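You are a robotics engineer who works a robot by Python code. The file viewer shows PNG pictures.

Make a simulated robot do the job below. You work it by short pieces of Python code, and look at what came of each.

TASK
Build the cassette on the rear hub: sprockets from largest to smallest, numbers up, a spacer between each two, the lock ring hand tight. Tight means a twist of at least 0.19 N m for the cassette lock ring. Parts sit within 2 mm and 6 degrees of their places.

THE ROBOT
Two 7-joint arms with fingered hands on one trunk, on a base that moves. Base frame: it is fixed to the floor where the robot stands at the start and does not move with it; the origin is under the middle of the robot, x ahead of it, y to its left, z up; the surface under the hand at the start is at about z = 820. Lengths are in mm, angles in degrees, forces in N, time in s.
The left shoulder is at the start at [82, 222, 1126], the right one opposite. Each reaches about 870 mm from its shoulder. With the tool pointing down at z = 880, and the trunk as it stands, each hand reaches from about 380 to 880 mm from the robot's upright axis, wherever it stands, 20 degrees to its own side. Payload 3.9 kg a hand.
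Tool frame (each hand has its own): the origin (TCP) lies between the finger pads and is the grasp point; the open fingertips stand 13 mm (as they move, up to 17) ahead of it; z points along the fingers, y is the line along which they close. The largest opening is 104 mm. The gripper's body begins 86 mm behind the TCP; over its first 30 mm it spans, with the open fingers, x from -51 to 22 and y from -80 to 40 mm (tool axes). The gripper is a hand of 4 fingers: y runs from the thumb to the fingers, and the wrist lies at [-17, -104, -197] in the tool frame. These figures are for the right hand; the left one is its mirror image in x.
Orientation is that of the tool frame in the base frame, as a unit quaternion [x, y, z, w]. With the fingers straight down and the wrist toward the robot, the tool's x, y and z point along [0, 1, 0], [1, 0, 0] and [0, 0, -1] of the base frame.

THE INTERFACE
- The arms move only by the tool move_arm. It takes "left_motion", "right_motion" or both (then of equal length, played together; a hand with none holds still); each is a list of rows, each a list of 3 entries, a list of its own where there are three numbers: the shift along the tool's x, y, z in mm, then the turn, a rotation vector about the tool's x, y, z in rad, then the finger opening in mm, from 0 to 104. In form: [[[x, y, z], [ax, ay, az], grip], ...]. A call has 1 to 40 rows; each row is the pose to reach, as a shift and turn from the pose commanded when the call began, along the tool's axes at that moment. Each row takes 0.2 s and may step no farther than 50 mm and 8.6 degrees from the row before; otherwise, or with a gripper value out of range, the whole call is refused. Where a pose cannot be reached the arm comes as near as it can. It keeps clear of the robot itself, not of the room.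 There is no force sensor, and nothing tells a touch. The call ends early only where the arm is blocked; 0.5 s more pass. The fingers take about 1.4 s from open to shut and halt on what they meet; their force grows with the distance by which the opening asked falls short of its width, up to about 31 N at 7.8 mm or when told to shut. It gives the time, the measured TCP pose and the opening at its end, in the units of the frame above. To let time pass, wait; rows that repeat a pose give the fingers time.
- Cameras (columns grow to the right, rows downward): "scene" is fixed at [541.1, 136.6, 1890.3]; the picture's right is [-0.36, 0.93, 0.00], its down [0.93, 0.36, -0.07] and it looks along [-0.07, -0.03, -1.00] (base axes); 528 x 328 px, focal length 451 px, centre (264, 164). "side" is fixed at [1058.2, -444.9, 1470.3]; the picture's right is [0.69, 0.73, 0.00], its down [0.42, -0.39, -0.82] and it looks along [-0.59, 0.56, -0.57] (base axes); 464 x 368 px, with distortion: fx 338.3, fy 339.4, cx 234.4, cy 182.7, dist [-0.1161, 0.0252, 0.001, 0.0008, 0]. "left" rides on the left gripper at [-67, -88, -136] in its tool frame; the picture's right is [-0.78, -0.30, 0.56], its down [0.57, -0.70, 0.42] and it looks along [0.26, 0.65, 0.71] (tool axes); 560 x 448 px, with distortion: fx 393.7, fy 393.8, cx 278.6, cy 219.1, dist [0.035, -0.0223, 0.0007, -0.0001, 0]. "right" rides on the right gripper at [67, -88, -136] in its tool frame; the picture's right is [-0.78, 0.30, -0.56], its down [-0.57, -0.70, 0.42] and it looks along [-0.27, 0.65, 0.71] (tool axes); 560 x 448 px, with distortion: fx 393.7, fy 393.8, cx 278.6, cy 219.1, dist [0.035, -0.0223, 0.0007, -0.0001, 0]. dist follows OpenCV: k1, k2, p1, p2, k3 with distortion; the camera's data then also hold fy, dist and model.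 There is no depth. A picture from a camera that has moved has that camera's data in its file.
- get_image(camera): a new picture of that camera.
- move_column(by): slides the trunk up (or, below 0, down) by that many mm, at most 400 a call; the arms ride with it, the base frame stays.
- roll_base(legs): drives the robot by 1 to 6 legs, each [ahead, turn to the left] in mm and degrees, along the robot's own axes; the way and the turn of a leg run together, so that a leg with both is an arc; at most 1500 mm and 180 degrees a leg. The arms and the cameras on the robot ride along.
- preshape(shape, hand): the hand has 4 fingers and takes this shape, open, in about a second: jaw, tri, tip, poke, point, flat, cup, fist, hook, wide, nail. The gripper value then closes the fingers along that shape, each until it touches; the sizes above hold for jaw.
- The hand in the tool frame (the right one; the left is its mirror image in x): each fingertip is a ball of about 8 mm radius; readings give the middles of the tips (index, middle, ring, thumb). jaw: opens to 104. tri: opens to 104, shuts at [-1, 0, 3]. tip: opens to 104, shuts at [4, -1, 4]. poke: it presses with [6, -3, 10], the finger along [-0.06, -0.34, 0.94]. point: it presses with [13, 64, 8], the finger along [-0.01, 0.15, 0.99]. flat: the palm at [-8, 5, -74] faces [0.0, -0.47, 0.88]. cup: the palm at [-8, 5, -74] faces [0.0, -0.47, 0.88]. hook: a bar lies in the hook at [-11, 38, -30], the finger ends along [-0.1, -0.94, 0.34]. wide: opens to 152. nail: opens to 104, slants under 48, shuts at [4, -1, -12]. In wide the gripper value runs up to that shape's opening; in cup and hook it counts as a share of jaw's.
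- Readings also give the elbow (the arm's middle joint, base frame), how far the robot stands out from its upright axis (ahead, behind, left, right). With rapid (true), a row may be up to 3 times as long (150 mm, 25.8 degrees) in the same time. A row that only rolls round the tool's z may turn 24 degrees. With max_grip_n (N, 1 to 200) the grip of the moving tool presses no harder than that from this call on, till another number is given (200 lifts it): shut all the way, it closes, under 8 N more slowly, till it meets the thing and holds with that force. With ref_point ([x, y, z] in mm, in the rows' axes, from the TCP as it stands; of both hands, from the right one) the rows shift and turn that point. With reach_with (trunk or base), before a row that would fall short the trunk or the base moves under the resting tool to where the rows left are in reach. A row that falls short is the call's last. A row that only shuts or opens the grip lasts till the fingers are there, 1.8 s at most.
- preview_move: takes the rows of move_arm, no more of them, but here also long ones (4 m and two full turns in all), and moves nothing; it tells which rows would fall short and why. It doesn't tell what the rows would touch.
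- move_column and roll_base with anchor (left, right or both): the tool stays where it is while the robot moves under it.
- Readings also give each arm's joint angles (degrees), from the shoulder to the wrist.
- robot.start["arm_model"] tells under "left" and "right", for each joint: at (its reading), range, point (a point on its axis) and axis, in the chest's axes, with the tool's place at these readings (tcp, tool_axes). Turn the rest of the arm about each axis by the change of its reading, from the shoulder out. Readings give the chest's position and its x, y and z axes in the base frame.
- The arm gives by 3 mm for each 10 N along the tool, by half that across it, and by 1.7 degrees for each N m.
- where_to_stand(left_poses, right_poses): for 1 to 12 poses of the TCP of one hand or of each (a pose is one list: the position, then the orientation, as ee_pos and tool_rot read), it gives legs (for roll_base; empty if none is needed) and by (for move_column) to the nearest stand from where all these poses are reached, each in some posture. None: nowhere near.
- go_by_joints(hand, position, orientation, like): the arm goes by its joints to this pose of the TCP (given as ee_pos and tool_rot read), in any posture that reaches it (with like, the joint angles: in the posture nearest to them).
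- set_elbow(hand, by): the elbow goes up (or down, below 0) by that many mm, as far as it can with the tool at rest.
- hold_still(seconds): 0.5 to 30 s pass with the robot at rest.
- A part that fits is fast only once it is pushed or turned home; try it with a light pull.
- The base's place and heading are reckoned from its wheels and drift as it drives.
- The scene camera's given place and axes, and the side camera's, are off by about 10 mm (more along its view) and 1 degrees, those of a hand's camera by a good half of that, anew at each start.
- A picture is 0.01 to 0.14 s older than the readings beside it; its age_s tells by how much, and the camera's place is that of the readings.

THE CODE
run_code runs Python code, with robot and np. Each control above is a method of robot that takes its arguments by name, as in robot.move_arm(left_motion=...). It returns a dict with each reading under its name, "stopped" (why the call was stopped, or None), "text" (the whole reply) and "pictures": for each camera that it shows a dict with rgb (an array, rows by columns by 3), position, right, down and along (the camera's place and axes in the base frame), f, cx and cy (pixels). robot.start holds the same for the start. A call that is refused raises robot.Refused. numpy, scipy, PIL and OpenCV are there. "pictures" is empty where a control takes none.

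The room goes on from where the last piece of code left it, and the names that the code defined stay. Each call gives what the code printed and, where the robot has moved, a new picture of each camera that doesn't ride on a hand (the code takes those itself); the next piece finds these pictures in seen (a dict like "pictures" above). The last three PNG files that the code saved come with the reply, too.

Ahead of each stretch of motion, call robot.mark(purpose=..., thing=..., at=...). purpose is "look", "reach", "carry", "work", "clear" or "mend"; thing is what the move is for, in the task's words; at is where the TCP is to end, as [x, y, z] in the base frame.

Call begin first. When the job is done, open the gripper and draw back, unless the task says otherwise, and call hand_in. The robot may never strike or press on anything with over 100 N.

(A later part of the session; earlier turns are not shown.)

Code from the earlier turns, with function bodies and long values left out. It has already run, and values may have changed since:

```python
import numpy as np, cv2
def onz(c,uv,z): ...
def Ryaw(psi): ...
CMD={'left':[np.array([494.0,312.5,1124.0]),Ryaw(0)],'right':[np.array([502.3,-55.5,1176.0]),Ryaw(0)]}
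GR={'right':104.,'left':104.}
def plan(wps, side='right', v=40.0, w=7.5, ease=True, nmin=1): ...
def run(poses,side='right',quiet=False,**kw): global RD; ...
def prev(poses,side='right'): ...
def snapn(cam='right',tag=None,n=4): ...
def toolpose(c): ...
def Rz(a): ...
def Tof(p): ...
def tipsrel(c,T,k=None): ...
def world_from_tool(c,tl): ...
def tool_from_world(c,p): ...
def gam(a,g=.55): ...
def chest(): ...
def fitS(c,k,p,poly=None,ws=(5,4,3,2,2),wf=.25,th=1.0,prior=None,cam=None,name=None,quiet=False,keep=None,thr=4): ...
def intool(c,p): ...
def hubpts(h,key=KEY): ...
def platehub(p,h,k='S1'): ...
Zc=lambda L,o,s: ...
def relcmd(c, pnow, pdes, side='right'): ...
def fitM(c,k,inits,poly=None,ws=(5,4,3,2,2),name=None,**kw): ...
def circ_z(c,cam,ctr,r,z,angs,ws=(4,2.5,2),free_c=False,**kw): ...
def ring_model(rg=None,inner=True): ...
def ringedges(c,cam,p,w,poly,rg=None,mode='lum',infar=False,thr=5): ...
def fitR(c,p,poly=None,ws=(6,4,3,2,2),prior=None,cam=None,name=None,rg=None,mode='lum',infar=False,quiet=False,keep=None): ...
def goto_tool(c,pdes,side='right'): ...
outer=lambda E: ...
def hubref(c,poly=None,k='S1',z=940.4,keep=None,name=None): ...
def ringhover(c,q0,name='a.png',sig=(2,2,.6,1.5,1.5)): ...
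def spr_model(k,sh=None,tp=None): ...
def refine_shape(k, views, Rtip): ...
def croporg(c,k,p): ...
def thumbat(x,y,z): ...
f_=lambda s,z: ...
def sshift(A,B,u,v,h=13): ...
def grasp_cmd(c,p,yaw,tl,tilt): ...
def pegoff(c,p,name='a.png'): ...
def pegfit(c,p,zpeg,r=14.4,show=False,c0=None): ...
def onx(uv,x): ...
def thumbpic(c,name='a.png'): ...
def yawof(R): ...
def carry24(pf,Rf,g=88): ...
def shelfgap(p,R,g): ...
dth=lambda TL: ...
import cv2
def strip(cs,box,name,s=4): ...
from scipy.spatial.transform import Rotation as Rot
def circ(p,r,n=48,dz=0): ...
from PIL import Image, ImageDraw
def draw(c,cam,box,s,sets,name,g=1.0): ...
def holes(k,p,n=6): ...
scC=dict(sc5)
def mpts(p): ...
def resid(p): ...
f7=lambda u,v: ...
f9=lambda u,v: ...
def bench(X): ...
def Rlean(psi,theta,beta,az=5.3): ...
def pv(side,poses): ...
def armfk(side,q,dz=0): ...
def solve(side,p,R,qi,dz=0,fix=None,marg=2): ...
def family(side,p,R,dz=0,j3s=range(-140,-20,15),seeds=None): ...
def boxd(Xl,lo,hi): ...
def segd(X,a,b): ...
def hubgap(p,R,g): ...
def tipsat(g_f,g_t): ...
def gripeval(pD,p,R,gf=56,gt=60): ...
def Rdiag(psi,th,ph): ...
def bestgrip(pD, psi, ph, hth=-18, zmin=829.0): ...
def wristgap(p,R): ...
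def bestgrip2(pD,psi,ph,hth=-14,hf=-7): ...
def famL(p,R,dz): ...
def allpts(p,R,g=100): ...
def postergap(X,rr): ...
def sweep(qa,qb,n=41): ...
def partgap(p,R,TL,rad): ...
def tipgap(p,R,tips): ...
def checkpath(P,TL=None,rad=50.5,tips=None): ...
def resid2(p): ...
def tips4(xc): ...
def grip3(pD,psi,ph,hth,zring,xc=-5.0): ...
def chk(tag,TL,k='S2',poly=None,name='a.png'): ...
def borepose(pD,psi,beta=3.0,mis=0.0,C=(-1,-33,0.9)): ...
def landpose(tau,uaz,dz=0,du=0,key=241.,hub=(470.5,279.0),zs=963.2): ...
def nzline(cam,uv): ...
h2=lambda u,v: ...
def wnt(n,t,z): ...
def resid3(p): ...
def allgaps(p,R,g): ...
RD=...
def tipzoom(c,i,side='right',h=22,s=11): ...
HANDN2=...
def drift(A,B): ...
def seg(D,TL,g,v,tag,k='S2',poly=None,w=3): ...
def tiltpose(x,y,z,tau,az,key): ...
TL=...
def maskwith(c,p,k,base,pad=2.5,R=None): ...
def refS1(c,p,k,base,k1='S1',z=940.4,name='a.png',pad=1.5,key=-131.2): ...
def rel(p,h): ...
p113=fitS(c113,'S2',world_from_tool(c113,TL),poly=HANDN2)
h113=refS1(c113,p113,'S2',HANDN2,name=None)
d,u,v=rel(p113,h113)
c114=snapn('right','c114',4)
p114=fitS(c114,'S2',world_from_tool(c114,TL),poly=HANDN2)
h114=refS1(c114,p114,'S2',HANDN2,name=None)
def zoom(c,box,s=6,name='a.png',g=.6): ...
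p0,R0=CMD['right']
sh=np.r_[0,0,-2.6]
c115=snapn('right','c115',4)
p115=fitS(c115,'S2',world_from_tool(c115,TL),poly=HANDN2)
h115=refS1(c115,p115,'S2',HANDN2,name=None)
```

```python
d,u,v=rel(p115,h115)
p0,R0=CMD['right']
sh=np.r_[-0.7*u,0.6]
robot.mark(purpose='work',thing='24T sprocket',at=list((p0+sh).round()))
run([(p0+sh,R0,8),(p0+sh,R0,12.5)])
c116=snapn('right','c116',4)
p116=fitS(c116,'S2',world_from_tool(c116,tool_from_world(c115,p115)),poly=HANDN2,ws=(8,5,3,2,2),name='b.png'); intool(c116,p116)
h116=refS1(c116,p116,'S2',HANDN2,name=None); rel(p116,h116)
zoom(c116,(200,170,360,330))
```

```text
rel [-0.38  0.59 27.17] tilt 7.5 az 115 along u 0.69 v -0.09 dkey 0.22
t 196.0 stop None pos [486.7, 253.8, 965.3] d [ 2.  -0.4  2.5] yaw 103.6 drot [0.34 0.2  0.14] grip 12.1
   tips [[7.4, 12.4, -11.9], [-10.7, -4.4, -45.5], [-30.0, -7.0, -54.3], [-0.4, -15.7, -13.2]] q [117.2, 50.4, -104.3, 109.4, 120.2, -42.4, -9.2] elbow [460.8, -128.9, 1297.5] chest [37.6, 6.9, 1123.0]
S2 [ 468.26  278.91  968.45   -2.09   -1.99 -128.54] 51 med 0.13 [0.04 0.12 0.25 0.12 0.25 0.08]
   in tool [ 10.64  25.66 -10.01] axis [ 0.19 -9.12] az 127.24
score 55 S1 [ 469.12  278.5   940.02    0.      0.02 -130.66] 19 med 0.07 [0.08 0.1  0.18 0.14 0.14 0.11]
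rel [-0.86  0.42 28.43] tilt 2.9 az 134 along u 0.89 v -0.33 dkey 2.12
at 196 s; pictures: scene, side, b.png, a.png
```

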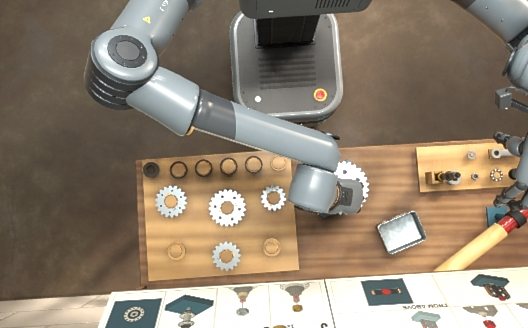

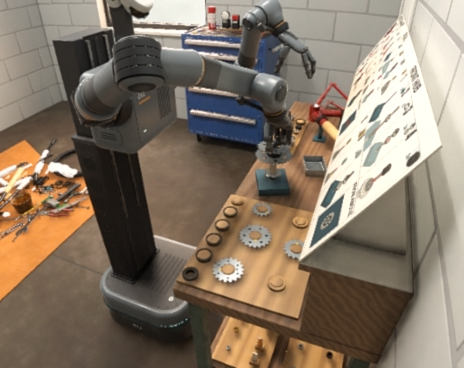

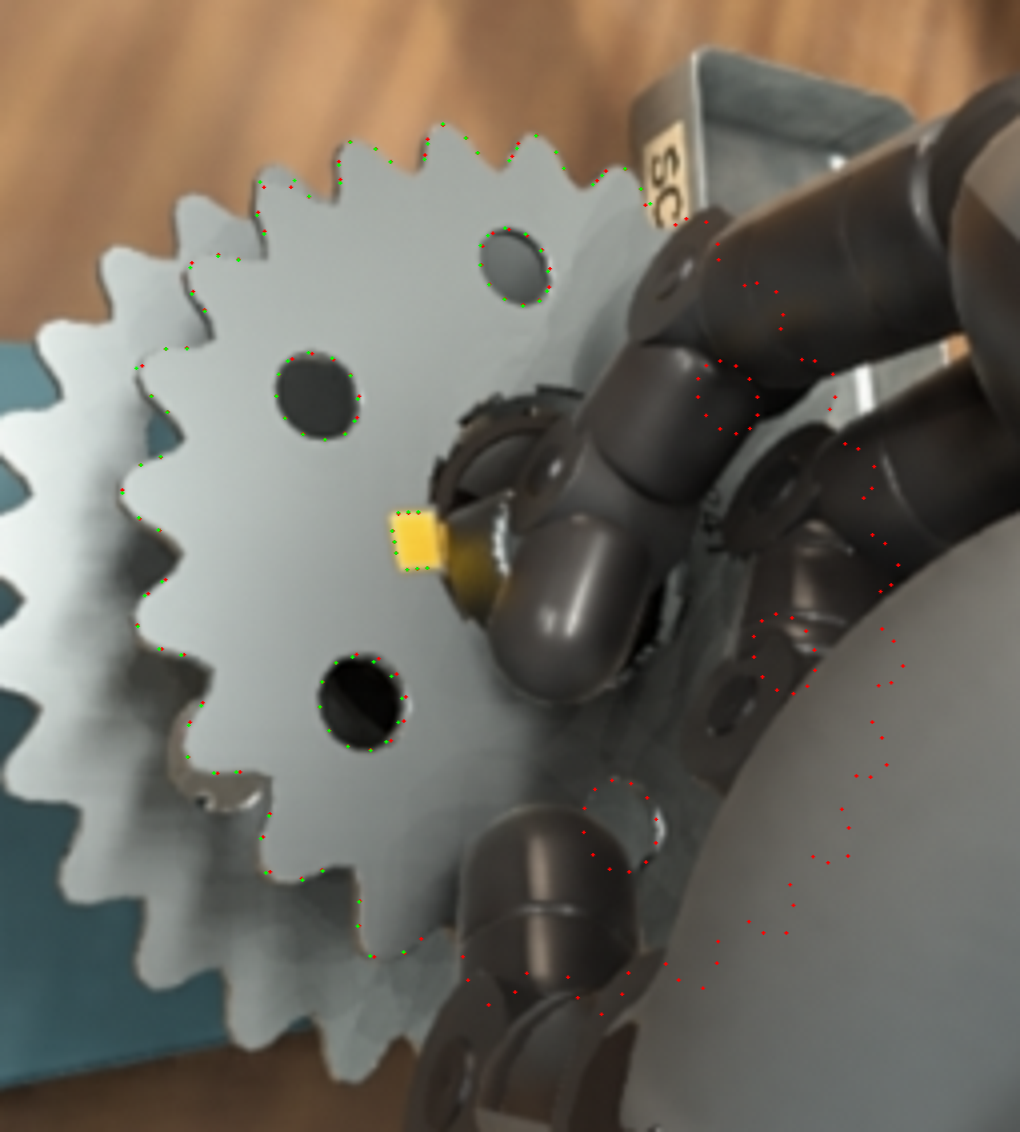

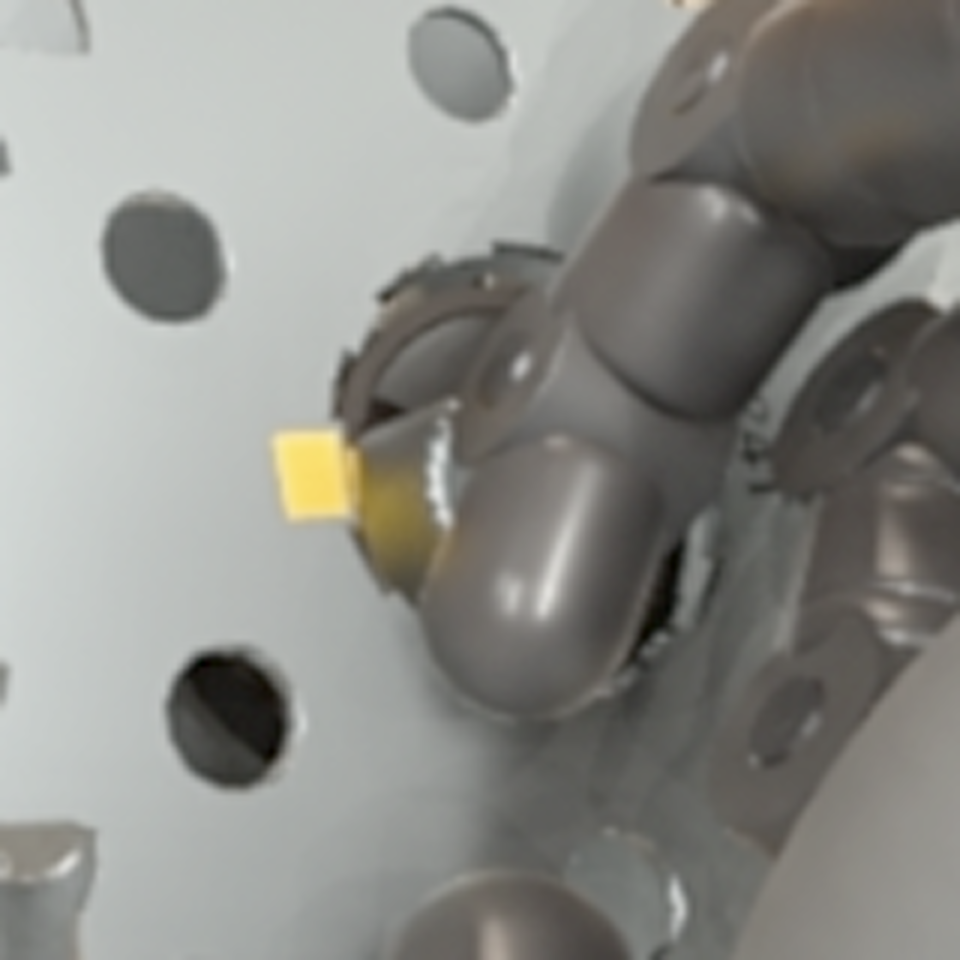

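```python
p0,R0=CMD['right']
hubc=np.array([470.5,279.0,965])
dR=Rz(-2.3)
sh=np.array([0.8,-0.85,0.3])
p1=hubc+dR@(p0-hubc)+sh; R1=dR@R0
run([(p1,R1,12.5),(p1,R1,16.5)])
c117=snapn('right','c117',4)
zoom(c117,(100,100,420,420),3)
p117=fitS(c117,'S2',world_from_tool(c117,tool_from_world(c116,p116)),poly=HANDN2,ws=(8,5,3,2,2),name='b.png'); intool(c117,p117)
h117=refS1(c117,p117,'S2',HANDN2,name=None); rel(p117,h117)
```

```text
t 196.9 stop None pos [484.1, 253.3, 964.8] d [-0.4  0.5  1.7] yaw 101.4 drot [0.51 0.1  0.26] grip 17.3
   tips [[9.6, 16.2, -11.3], [-10.7, -4.4, -45.5], [-30.0, -7.0, -54.3], [-0.5, -18.0, -13.5]] q [118.1, 50.9, -105.3, 110.5, 119.2, -41.2, -6.1] elbow [458.3, -134.5, 1302.5] chest [37.7, 6.9, 1123.0]
S2 [ 467.65  281.83  965.59   -5.67   -3.23 -130.56] 48 med 0.14 [0.04 0.15 0.29 0.13 0.23 0.07]
   in tool [10.99 29.85 -7.02] axis [ 0.8  -4.98] az 127.56
score 53 S1 [ 469.09  279.01  940.08    0.02    0.04 -130.59] 24 med 0.07 [0.06 0.08 0.16 0.13 0.14 0.08]
rel [-1.44  2.82 25.51] tilt 6.5 az 120 along u 3.16 v 0.15 dkey 0.03
at 197 s; pictures: scene, side, a.png, b.png
```

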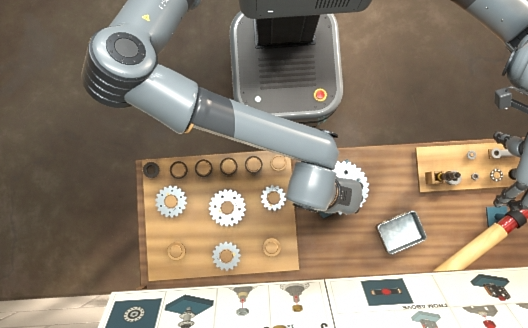

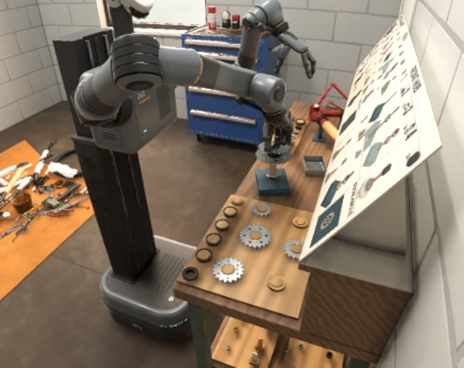

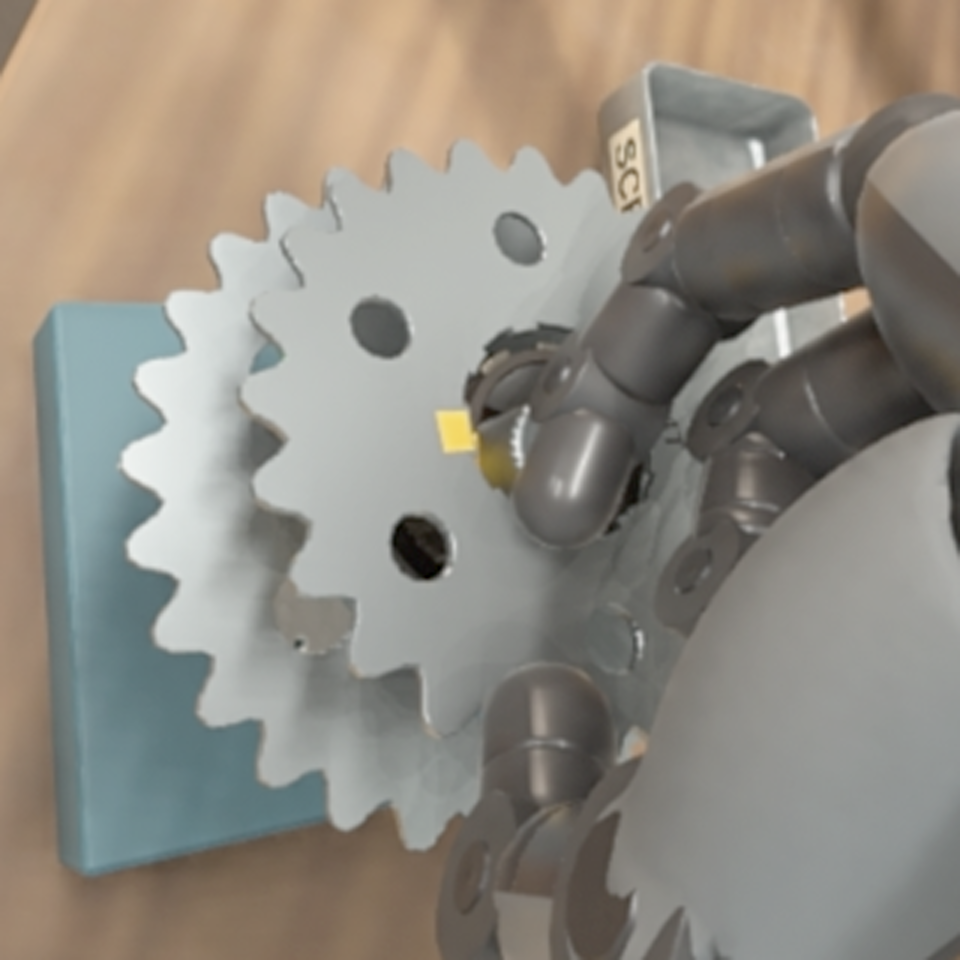

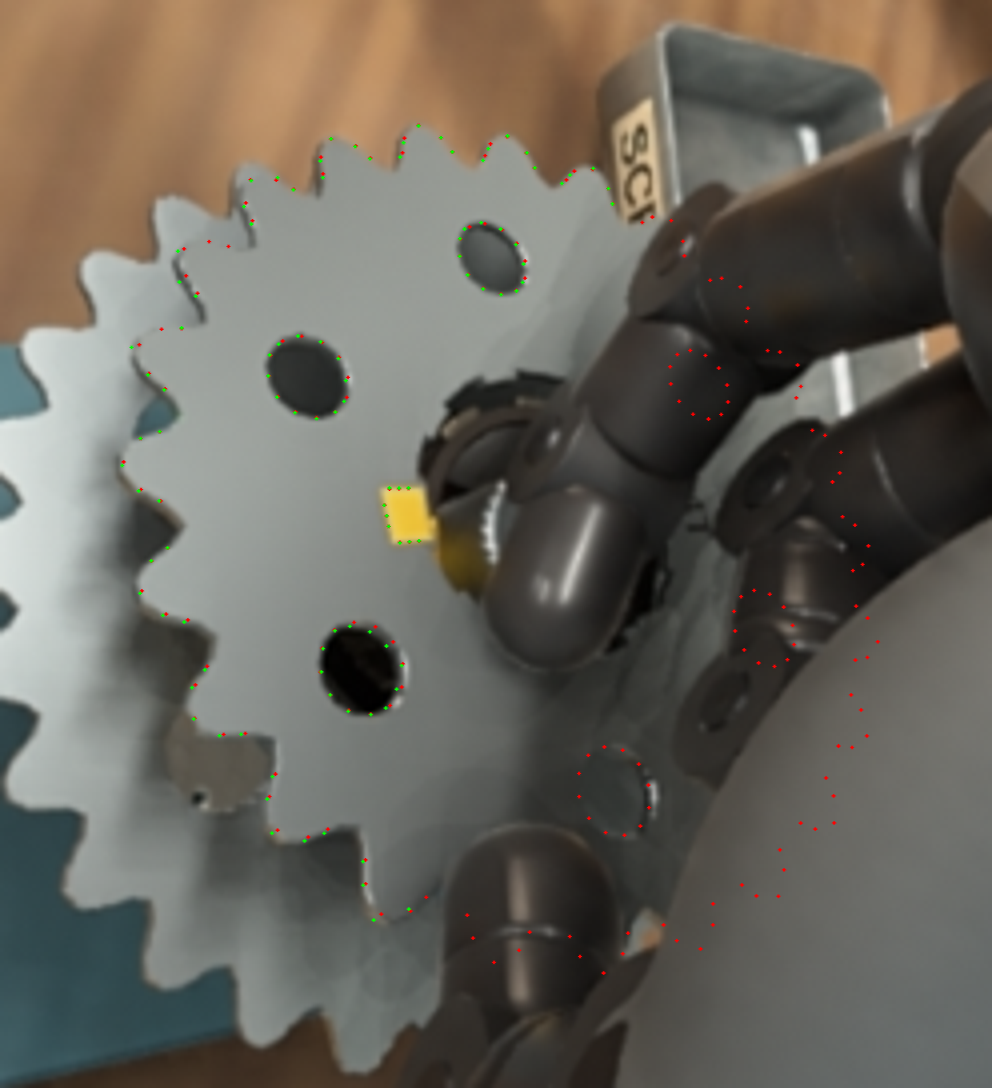

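```python
p0,R0=CMD['right']
tipI=np.array([9.6,16.2,-11.3]); b0=p0+R0@tipI
R1=R0@Rot.from_rotvec(np.radians([-10.3,0,0])).as_matrix()
print(R0[2],R1[2])
u=np.array([np.cos(np.radians(107)),np.sin(np.radians(107)),0])
P=[]
for f,dz,du,g in ((1/3,0.6,0.6,16.5),(2/3,1.6,1.3,16.5),(1,3.0,2.0,16.5),(1,3.0,2.0,12.5)):
    R=R0@Rot.from_rotvec(np.radians([-10.3*f,0,0])).as_matrix()
    P.append((b0+du*u+[0,0,dz]-R@tipI,R,g))
print(prev(P)); print([postergap(*allpts(p,R,40)) for p,R,g in P])
```

```text
[-0.0238388  -0.20733445 -0.97797962] [-0.0238388  -0.02912834 -0.99929137]
every row is in reach
right fingertips at the last pose, as now bent (base frame): [[471.0, 271.0, 973.0], [494.0, 256.0, 1009.0], [513.0, 257.0, 1018.0], [487.0, 239.0, 976.0]]
[np.float64(119.15581584837173), np.float64(120.09727369764789), np.float64(121.0601733459282), np.float64(121.0601733459282)]
at 197 s; pictures: scene, side
```

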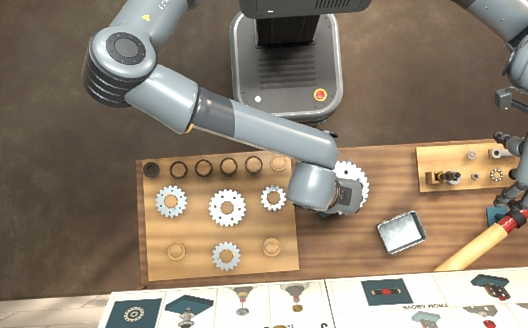

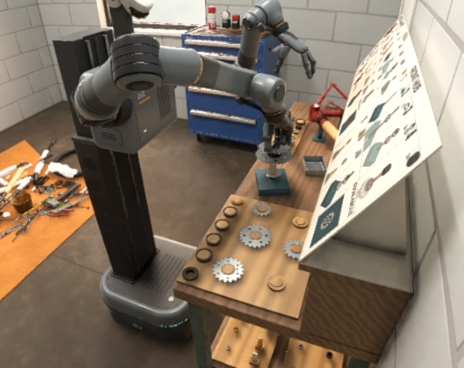

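```python
robot.mark(purpose='mend',thing='24T sprocket',at=list(P[-1][0].round()))
run(P)
c118=snapn('right','c118',4)
zoom(c118,(100,100,420,420),3)
p118=fitM(c118,'S2',[p117+np.array([0,0,dz,-p117[3]*f,-p117[4]*f,0]) for dz in (0,1) for f in (0,.5,1)],poly=HANDN2,ws=(8,5,3,2,2),name='b.png'); intool(c118,p118)
h118=refS1(c118,p118,'S2',HANDN2,name=None); rel(p118,h118); tipsrel(c118,Tof(p118))
def tipshub(c,h):
    tp_,tR=toolpose(c)
    for i in (0,1,3):
        w=tp_+tR@np.array(c['rd']['right_fingertips'][i])-h[:3]; print('   tip',i,'hub r %.1f az %.0f over rim %.1f'%(np.hypot(*w[:2]),np.degrees(np.arctan2(w[1],w[0]))%360,w[2]-24.2))
tipshub(c118,h118)
```

```text
t 198.6 stop None pos [484.1, 256.8, 963.1] d [0.4 0.5 0.1] yaw 101.6 drot [-0.19 -0.1   0.18] grip 11.0
   tips [[8.0, 13.1, -11.1], [-10.7, -4.4, -45.5], [-30.3, -7.7, -55.1], [1.5, -13.8, -14.0]] q [116.3, 56.1, -106.4, 115.6, 117.3, -30.8, -7.4] elbow [462.4, -159.5, 1296.3] chest [38.1, 7.7, 1123.0]
score 73 S2 [ 467.53  282.78  967.99    0.45   -2.86 -129.49] 52 med 0.10 [0.04 0.19 0.28 0.11 0.2  0.06]
   in tool [11.25 26.42 -6.35] axis [ 1.48 -1.73] az 128.92
score 53 S1 [ 468.9   280.01  940.69   -0.05    0.05 -130.8 ] 23 med 0.13 [0.08 0.11 0.19 0.13 0.13 0.11]
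rel [-1.38  2.77 27.3 ] tilt 2.9 az 189 along u 0.94 v 2.95 dkey 1.31
   tip r 13.6 ang 65.5 h 5.1 
   tip r 37.5 ang 88.9 h 39.5 
   tip r 53.8 ang 103.7 h 48.7 
   tip r 41.2 ang 65.1 h 8.6 
   in tool [11.25 26.42 -6.35] axis [ 1.48 -1.73] tool [484.01 258.99 962.79]
   tip 0 hub r 10.4 az 294 over rim 8.4
   tip 1 hub r 33.3 az 319 over rim 43.8
   tip 3 hub r 38.0 az 295 over rim 12.3
at 199 s; pictures: scene, side, a.png, b.png
```

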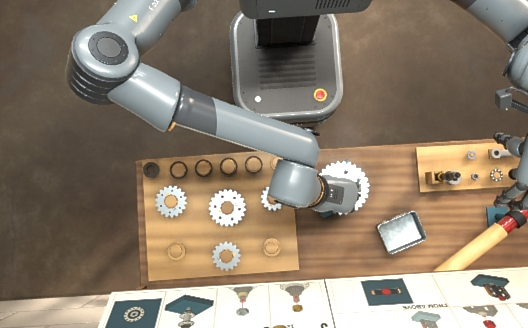

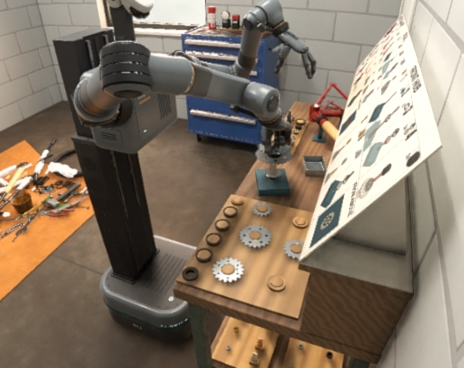

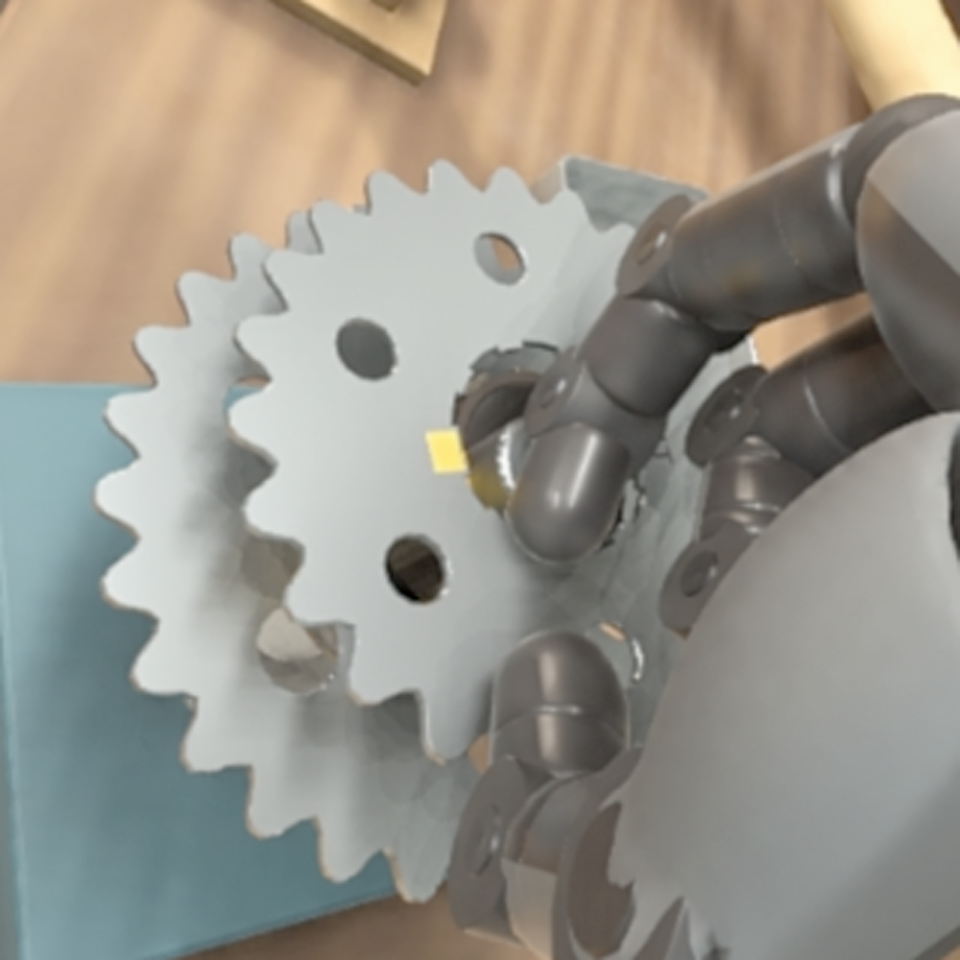

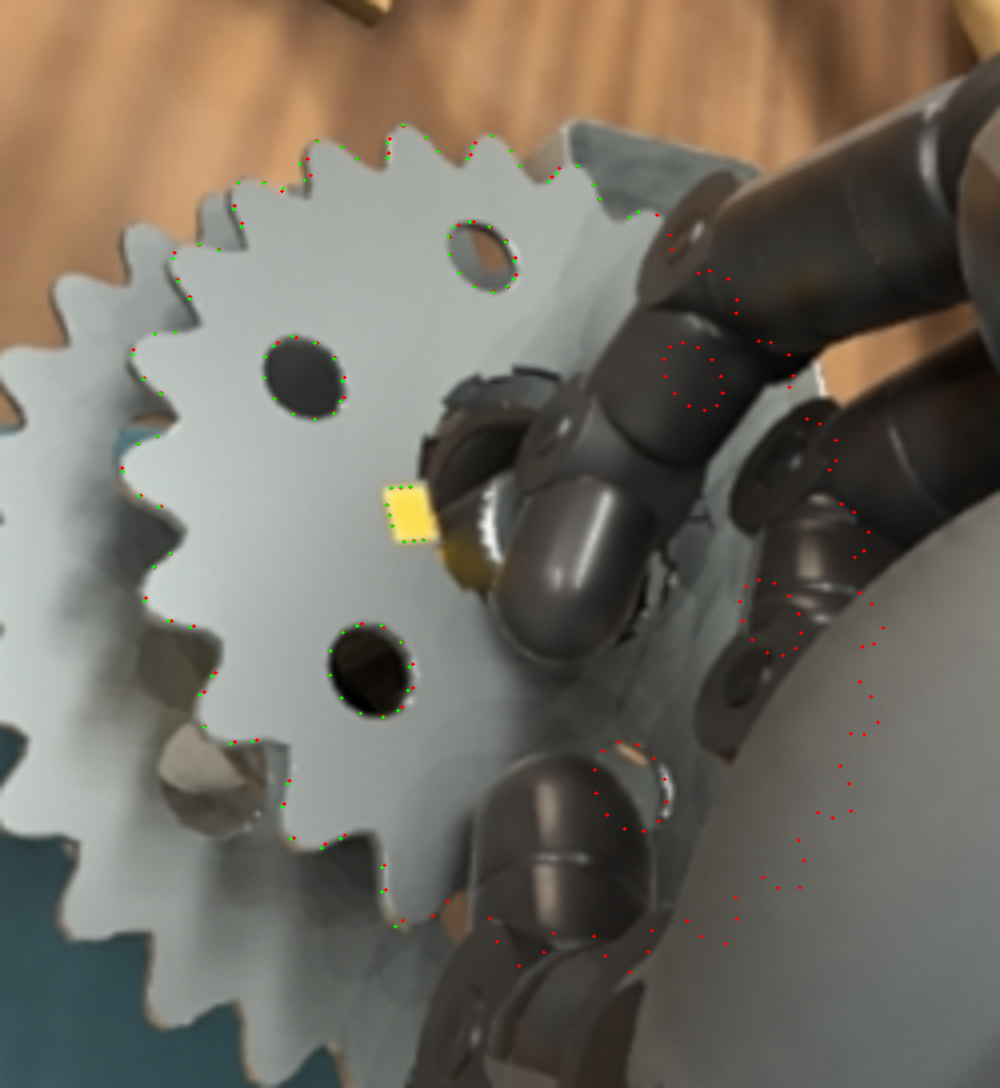

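```python
p0,R0=CMD['right']
tipI=np.array([8.0,13.1,-11.1]); b0=p0+R0@tipI
u=np.array([np.cos(np.radians(113)),np.sin(np.radians(113)),0])
P=[]
for a,dz,du in ((2.5,0,0),(5.2,0,0),(5.2,0.1,1.6),(5.2,0.3,3.2)):
    R=R0@Rot.from_rotvec(np.radians([a,0,0])).as_matrix()
    P.append((b0+du*u+[0,0,dz]-R@tipI,R,12.5))
run(P)
def look2(tag,pp,k='S2',poly=HANDN2,inits=None,k1='S1',z=940.4):
    c=snapn('right',tag,4); zoom(c,(100,100,420,420),3)
    p=fitM(c,k,inits or [pp],poly=poly,ws=(8,5,3,2,2),name='b.png')
    h=refS1(c,p,k,poly,k1=k1,z=z,name=None); rel(p,h); tipsrel(c,Tof(p)); tipshub(c,h); return c,p,h
c119,p119,h119=look2('c119',p118,inits=[p117,p118,p117+[-1,2.5,0,0,0,0],p117+[0,0,-.5,-2,-1,0]])
```

```text
t 199.8 stop None pos [483.2, 258.7, 964.5] d [ 0.6  0.3 -0. ] yaw 101.7 drot [0.03 0.12 0.38] grip 13.3
   tips [[7.8, 13.9, -11.9], [-10.7, -4.4, -45.5], [-30.3, -7.0, -53.9], [-0.4, -15.7, -11.9]] q [117.2, 52.9, -105.4, 112.5, 118.5, -36.4, -6.5] elbow [461.8, -142.2, 1297.9] chest [38.4, 8.3, 1123.6]
score 71 S2 [ 466.69  285.48  970.18    1.74   -1.81 -128.94] 51 med 0.11 [0.04 0.13 0.23 0.12 0.25 0.08]
score 47 S1 [ 469.35  279.74  941.13    0.01    0.02 -130.74] 23 med 0.13 [0.08 0.11 0.18 0.13 0.14 0.11]
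rel [-2.66  5.74 29.05] tilt 2.5 az 224 along u -2.06 v 5.98 dkey 1.80
   tip r 12.7 ang 66.8 h 4.8 
   tip r 34.1 ang 92.2 h 40.3 
   tip r 50.2 ang 108.2 h 48.7 
   tip r 43.1 ang 66.5 h 8.8 
   in tool [11.25 26.62 -8.78] axis [ 0.96 -8.06] tool [483.39 260.9  964.82]
   tip 0 hub r 6.4 az 299 over rim 9.5
   tip 1 hub r 28.3 az 326 over rim 45.4
   tip 3 hub r 36.9 az 298 over rim 13.2
at 200 s; pictures: scene, side, a.png, b.png
```

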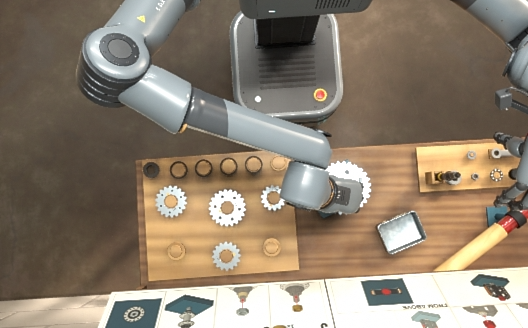

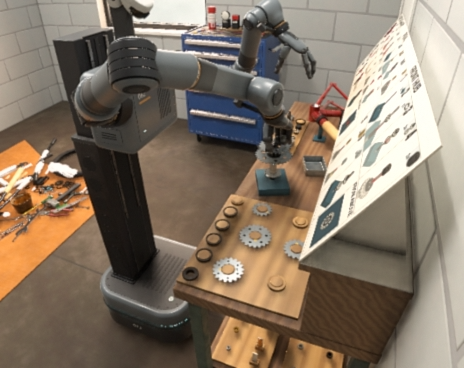

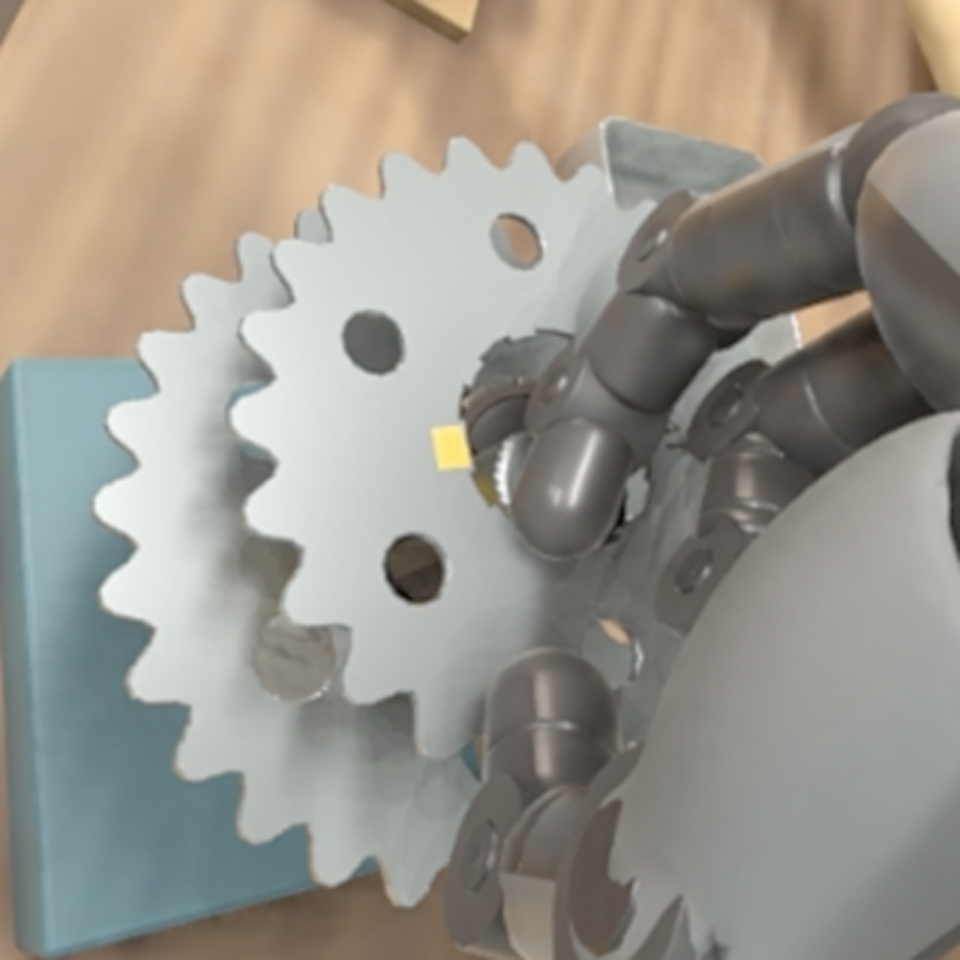

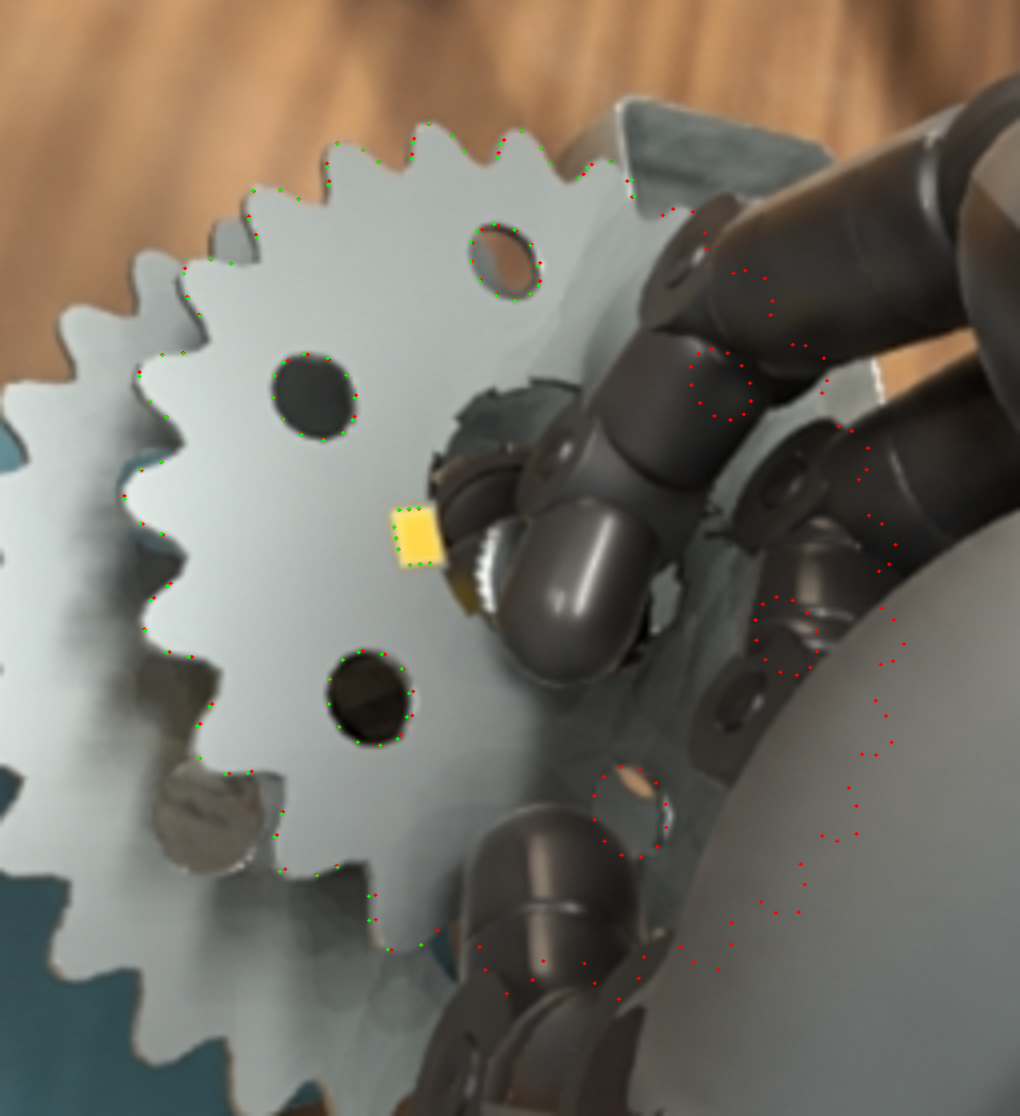

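```python
print({k:v for k,v in RD.items() if k.startswith('left')})
cL=robot.get_image(camera='left')['pictures']['left']; Image.fromarray(cL['rgb']).resize((1120,896)).save('a.png')
Image.fromarray(cv2.resize(seen['side']['rgb'][60:220,220:380],None,fx=6,fy=6,interpolation=cv2.INTER_CUBIC)).save('b.png')
Image.fromarray(cv2.resize(seen['scene']['rgb'][100:280,310:528],None,fx=5,fy=5,interpolation=cv2.INTER_CUBIC)).save('c.png')
```

```text
{'left_ee_pos': [346.4, 505.1, 1123.1], 'left_tool_rot': [0.531, 0.847, 0.0, 0.0], 'left_grip_width': 104.0, 'left_shape': 'jaw', 'left_fingertips': [[-12.2, 59.2, 2.4], [11.0, 60.3, 4.4], [35.1, 59.5, 0.3], [0.8, -59.7, 1.1]], 'left_joint angles': [35.1, 58.7, 9.7, 128.4, 64.3, -114.9, 38.4], 'left_elbow': [46.8, 519.2, 1032.7]}
at 200 s; pictures: a.png, b.png, c.png
```

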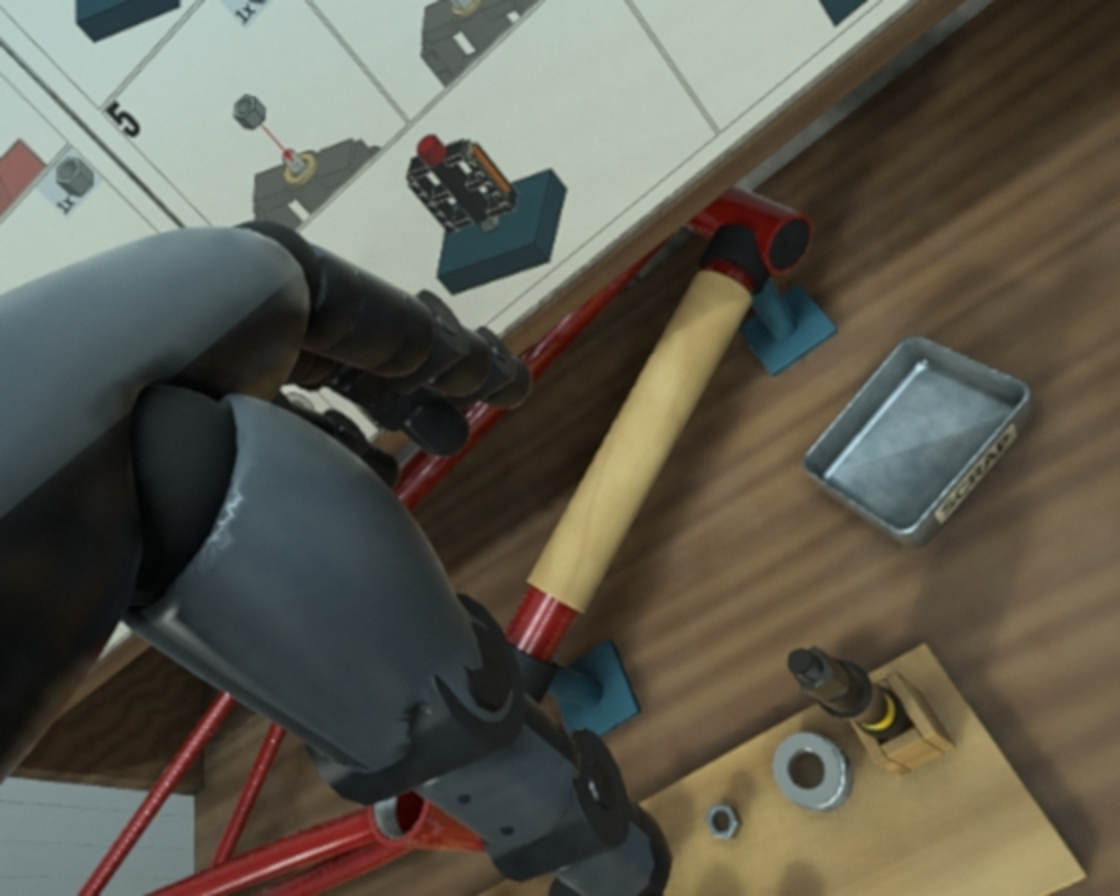

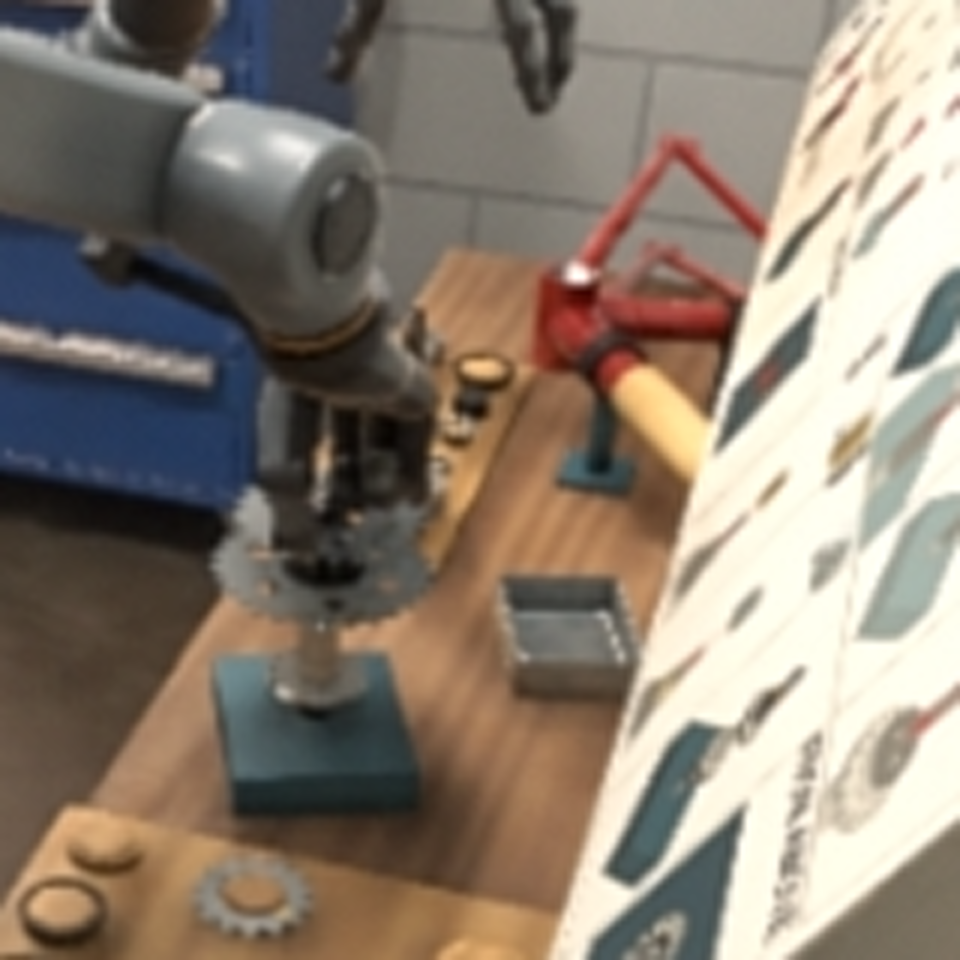

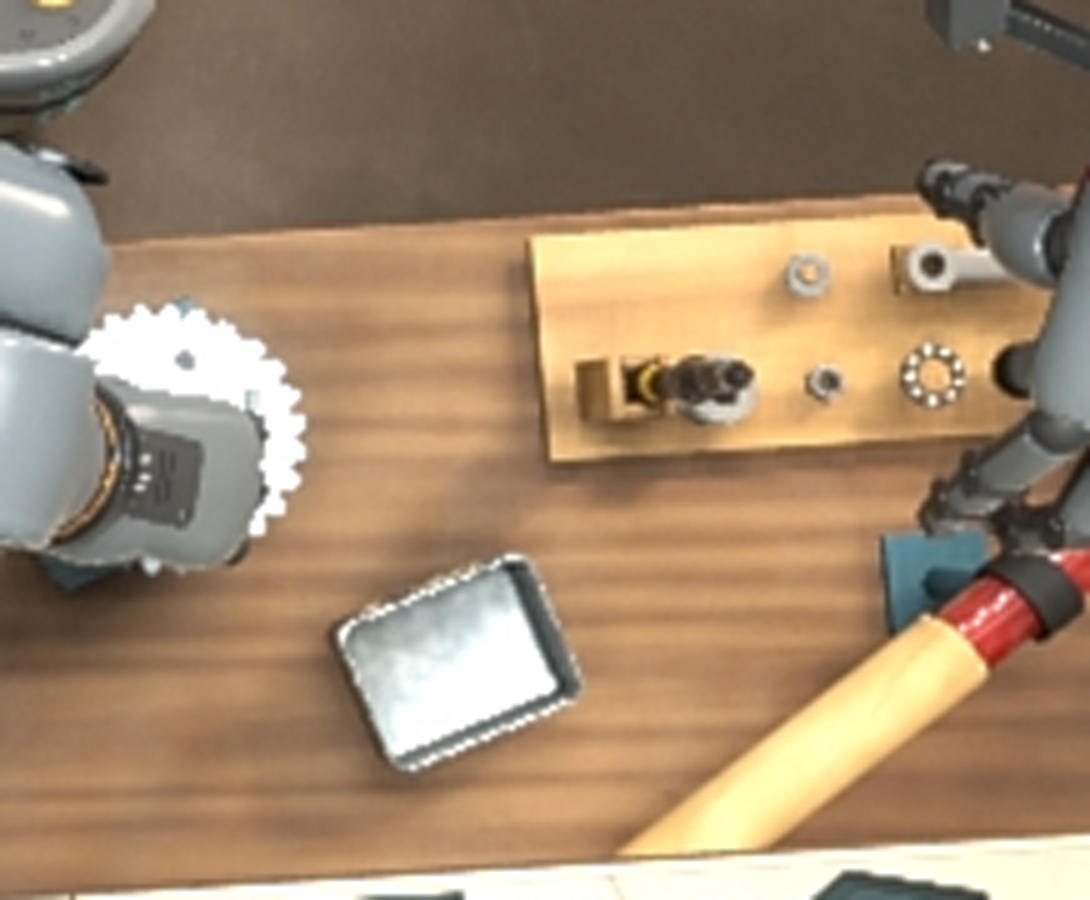

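```python
def rayof(cam,uv):
    a=np.array(onz(cam,uv,800)).ravel(); o=np.array(cam['position'],float); d=a-o; return o,d/np.linalg.norm(d)
def tri2(r1,r2):
    A=np.c_[r1[1],-r2[1]]; t=np.linalg.lstsq(A,r2[0]-r1[0],rcond=None)[0]; a=r1[0]+t[0]*r1[1]; b=r2[0]+t[1]*r2[1]; return (a+b)/2,np.linalg.norm(a-b)
TW,e=tri2(rayof(cL,(402,331)),rayof(scC,(457.5,174.5))); print(TW,e, onz(cL,(450,360),860))
print(robot.start['arm_model']['left']['range'])
def Rleft(az,lean): return Ryaw(az-180)@Rot.from_rotvec(np.radians([-lean,0,0])).as_matrix()
for az,lean in ((150,35),(135,35),(165,30)):
    R=Rleft(az,lean); print(az,lean,R[:,2].round(2))
    ball=np.array([470.5+66*np.cos(np.radians(120)),279+66*np.sin(np.radians(120)),964])
    p=ball-R@np.array([-6.5,-.3,2.5])
    print(p.round(), 'wrist',(p+R@[17,-104,-197]).round(),'cam',(p+R@[-67,-88,-136]).round(),'heel',(p+R@[0,-80,-86]).round(),(p+R@[51,-80,-86]).round())
    print(prev([(p+[0,0,90],R,60),(p,R,60)],'left'))
```

```text
[364.78598685 492.76837868 969.83235173] 13.622565456313334 [[364.07955921 493.05193439 860.        ]]
[[-66.0, 170.0], [-23.0, 147.0], [-147.0, 147.0], [2.0, 144.0], [-164.0, 164.0], [-115.0, 115.0], [-172.0, 172.0]]
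150 35 [ 0.5  -0.29 -0.82]
[440. 342. 966.] wrist [ 277.  456. 1068.] cam [ 276.  359. 1027.] heel [340. 400. 991.] [366. 444. 991.]
every row is in reach
left fingertips at the last pose, as now bent (base frame): [[478.0, 306.0, 998.0], [490.0, 325.0, 998.0], [500.0, 347.0, 1001.0], [398.0, 366.0, 932.0]]
135 35 [ 0.41 -0.41 -0.82]
[441. 342. 966.] wrist [ 313.  494. 1068.] cam [ 288.  400. 1027.] heel [360. 423. 991.] [396. 459. 991.]
every row is in reach
left fingertips at the last pose, as now bent (base frame): [[469.0, 297.0, 998.0], [486.0, 312.0, 998.0], [501.0, 331.0, 1001.0], [407.0, 375.0, 932.0]]
165 30 [ 0.48 -0.13 -0.87]
[438. 343. 966.] wrist [ 260.  408. 1085.] cam [ 282.  315. 1040.] heel [ 330.  372. 1001.] [ 343.  421. 1001.]
every row is in reach
left fingertips at the last pose, as now bent (base frame): [[486.0, 317.0, 994.0], [494.0, 339.0, 993.0], [498.0, 362.0, 997.0], [389.0, 355.0, 936.0]]
at 200 s; pictures: scene, side
```

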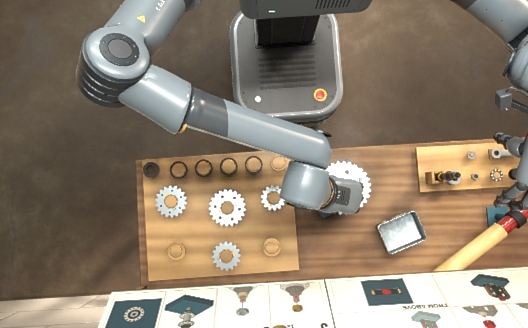

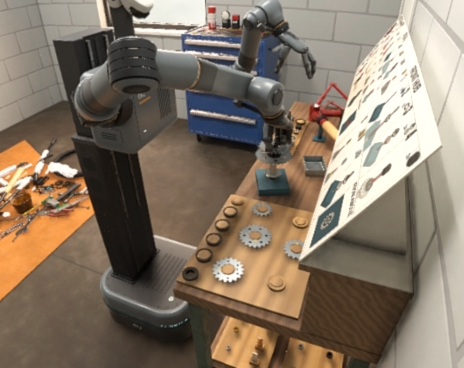

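```python
RL=Rleft(155,42); PB=np.array([-6.5,-.3,2.5])
def lball(r,z,az=120): return np.array([470.5+r*np.cos(np.radians(az)),279+r*np.sin(np.radians(az)),z])
pL=lball(78,972)-RL@PB
robot.mark(purpose='mend',thing='24T sprocket',at=list(pL.round()))
RD=robot.preshape(shape='poke',hand='left'); print(RD['left_fingertips'],RD['left_grip_width'],RD['left_shape'],RD['right_shape'],RD['right_grip_width'])
GR['left']=104.
mid=pL+np.array([-45,45,75.])
PLft=plan([(mid,RL,104),(pL,RL,104)],side='left',v=30,w=7)
print(len(PLft),prev(PLft,'left'))
for p,R,g in PLft[::2]: print(p.round(),'heel',(p+R@[51,-80,-86]).round(), 'd',round(min(np.linalg.norm(p+R@np.array(x)-TW) for x in ([0,0,10],[51,-80,-86],[0,-56,-30],[51,42,-30],[51,-20,-30],[-67,-88,-136]))))
print(onz(scC,(362,193),1050),onz(scC,(362,193),1020))
```

```text
[[-6.1, -3.4, 1.7], [10.5, -3.1, -39.3], [30.9, -5.7, -51.0], [-16.6, 2.1, -34.2]] 0.0 poke nail 12.9
17 every row is in reach
left fingertips at the last pose, as now bent (base frame): [[430.0, 347.0, 971.0], [412.0, 374.0, 1002.0], [411.0, 396.0, 1009.0], [407.0, 346.0, 1001.0]]
[ 346.  501. 1123.] heel [ 248.  518. 1204.] d 145
[ 347.  491. 1121.] heel [ 243.  523. 1188.] d 142
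[ 351.  476. 1115.] heel [ 245.  528. 1164.] d 137
[ 359.  454. 1101.] heel [ 259.  528. 1130.] d 129
[ 371.  429. 1079.] heel [ 281.  518. 1095.] d 119
[ 385.  404. 1055.] heel [ 300.  499. 1065.] d 98
[ 401.  382. 1027.] heel [ 316.  478. 1038.] d 85
[419. 365. 998.] heel [ 334.  461. 1008.] d 58
[433. 353. 974.] heel [348. 449. 984.] d 49
[[ 476.70417219  301.17435402 1050.        ]] [[ 474.40514228  307.04991111 1020.        ]]
at 201 s; pictures: scene, side
```

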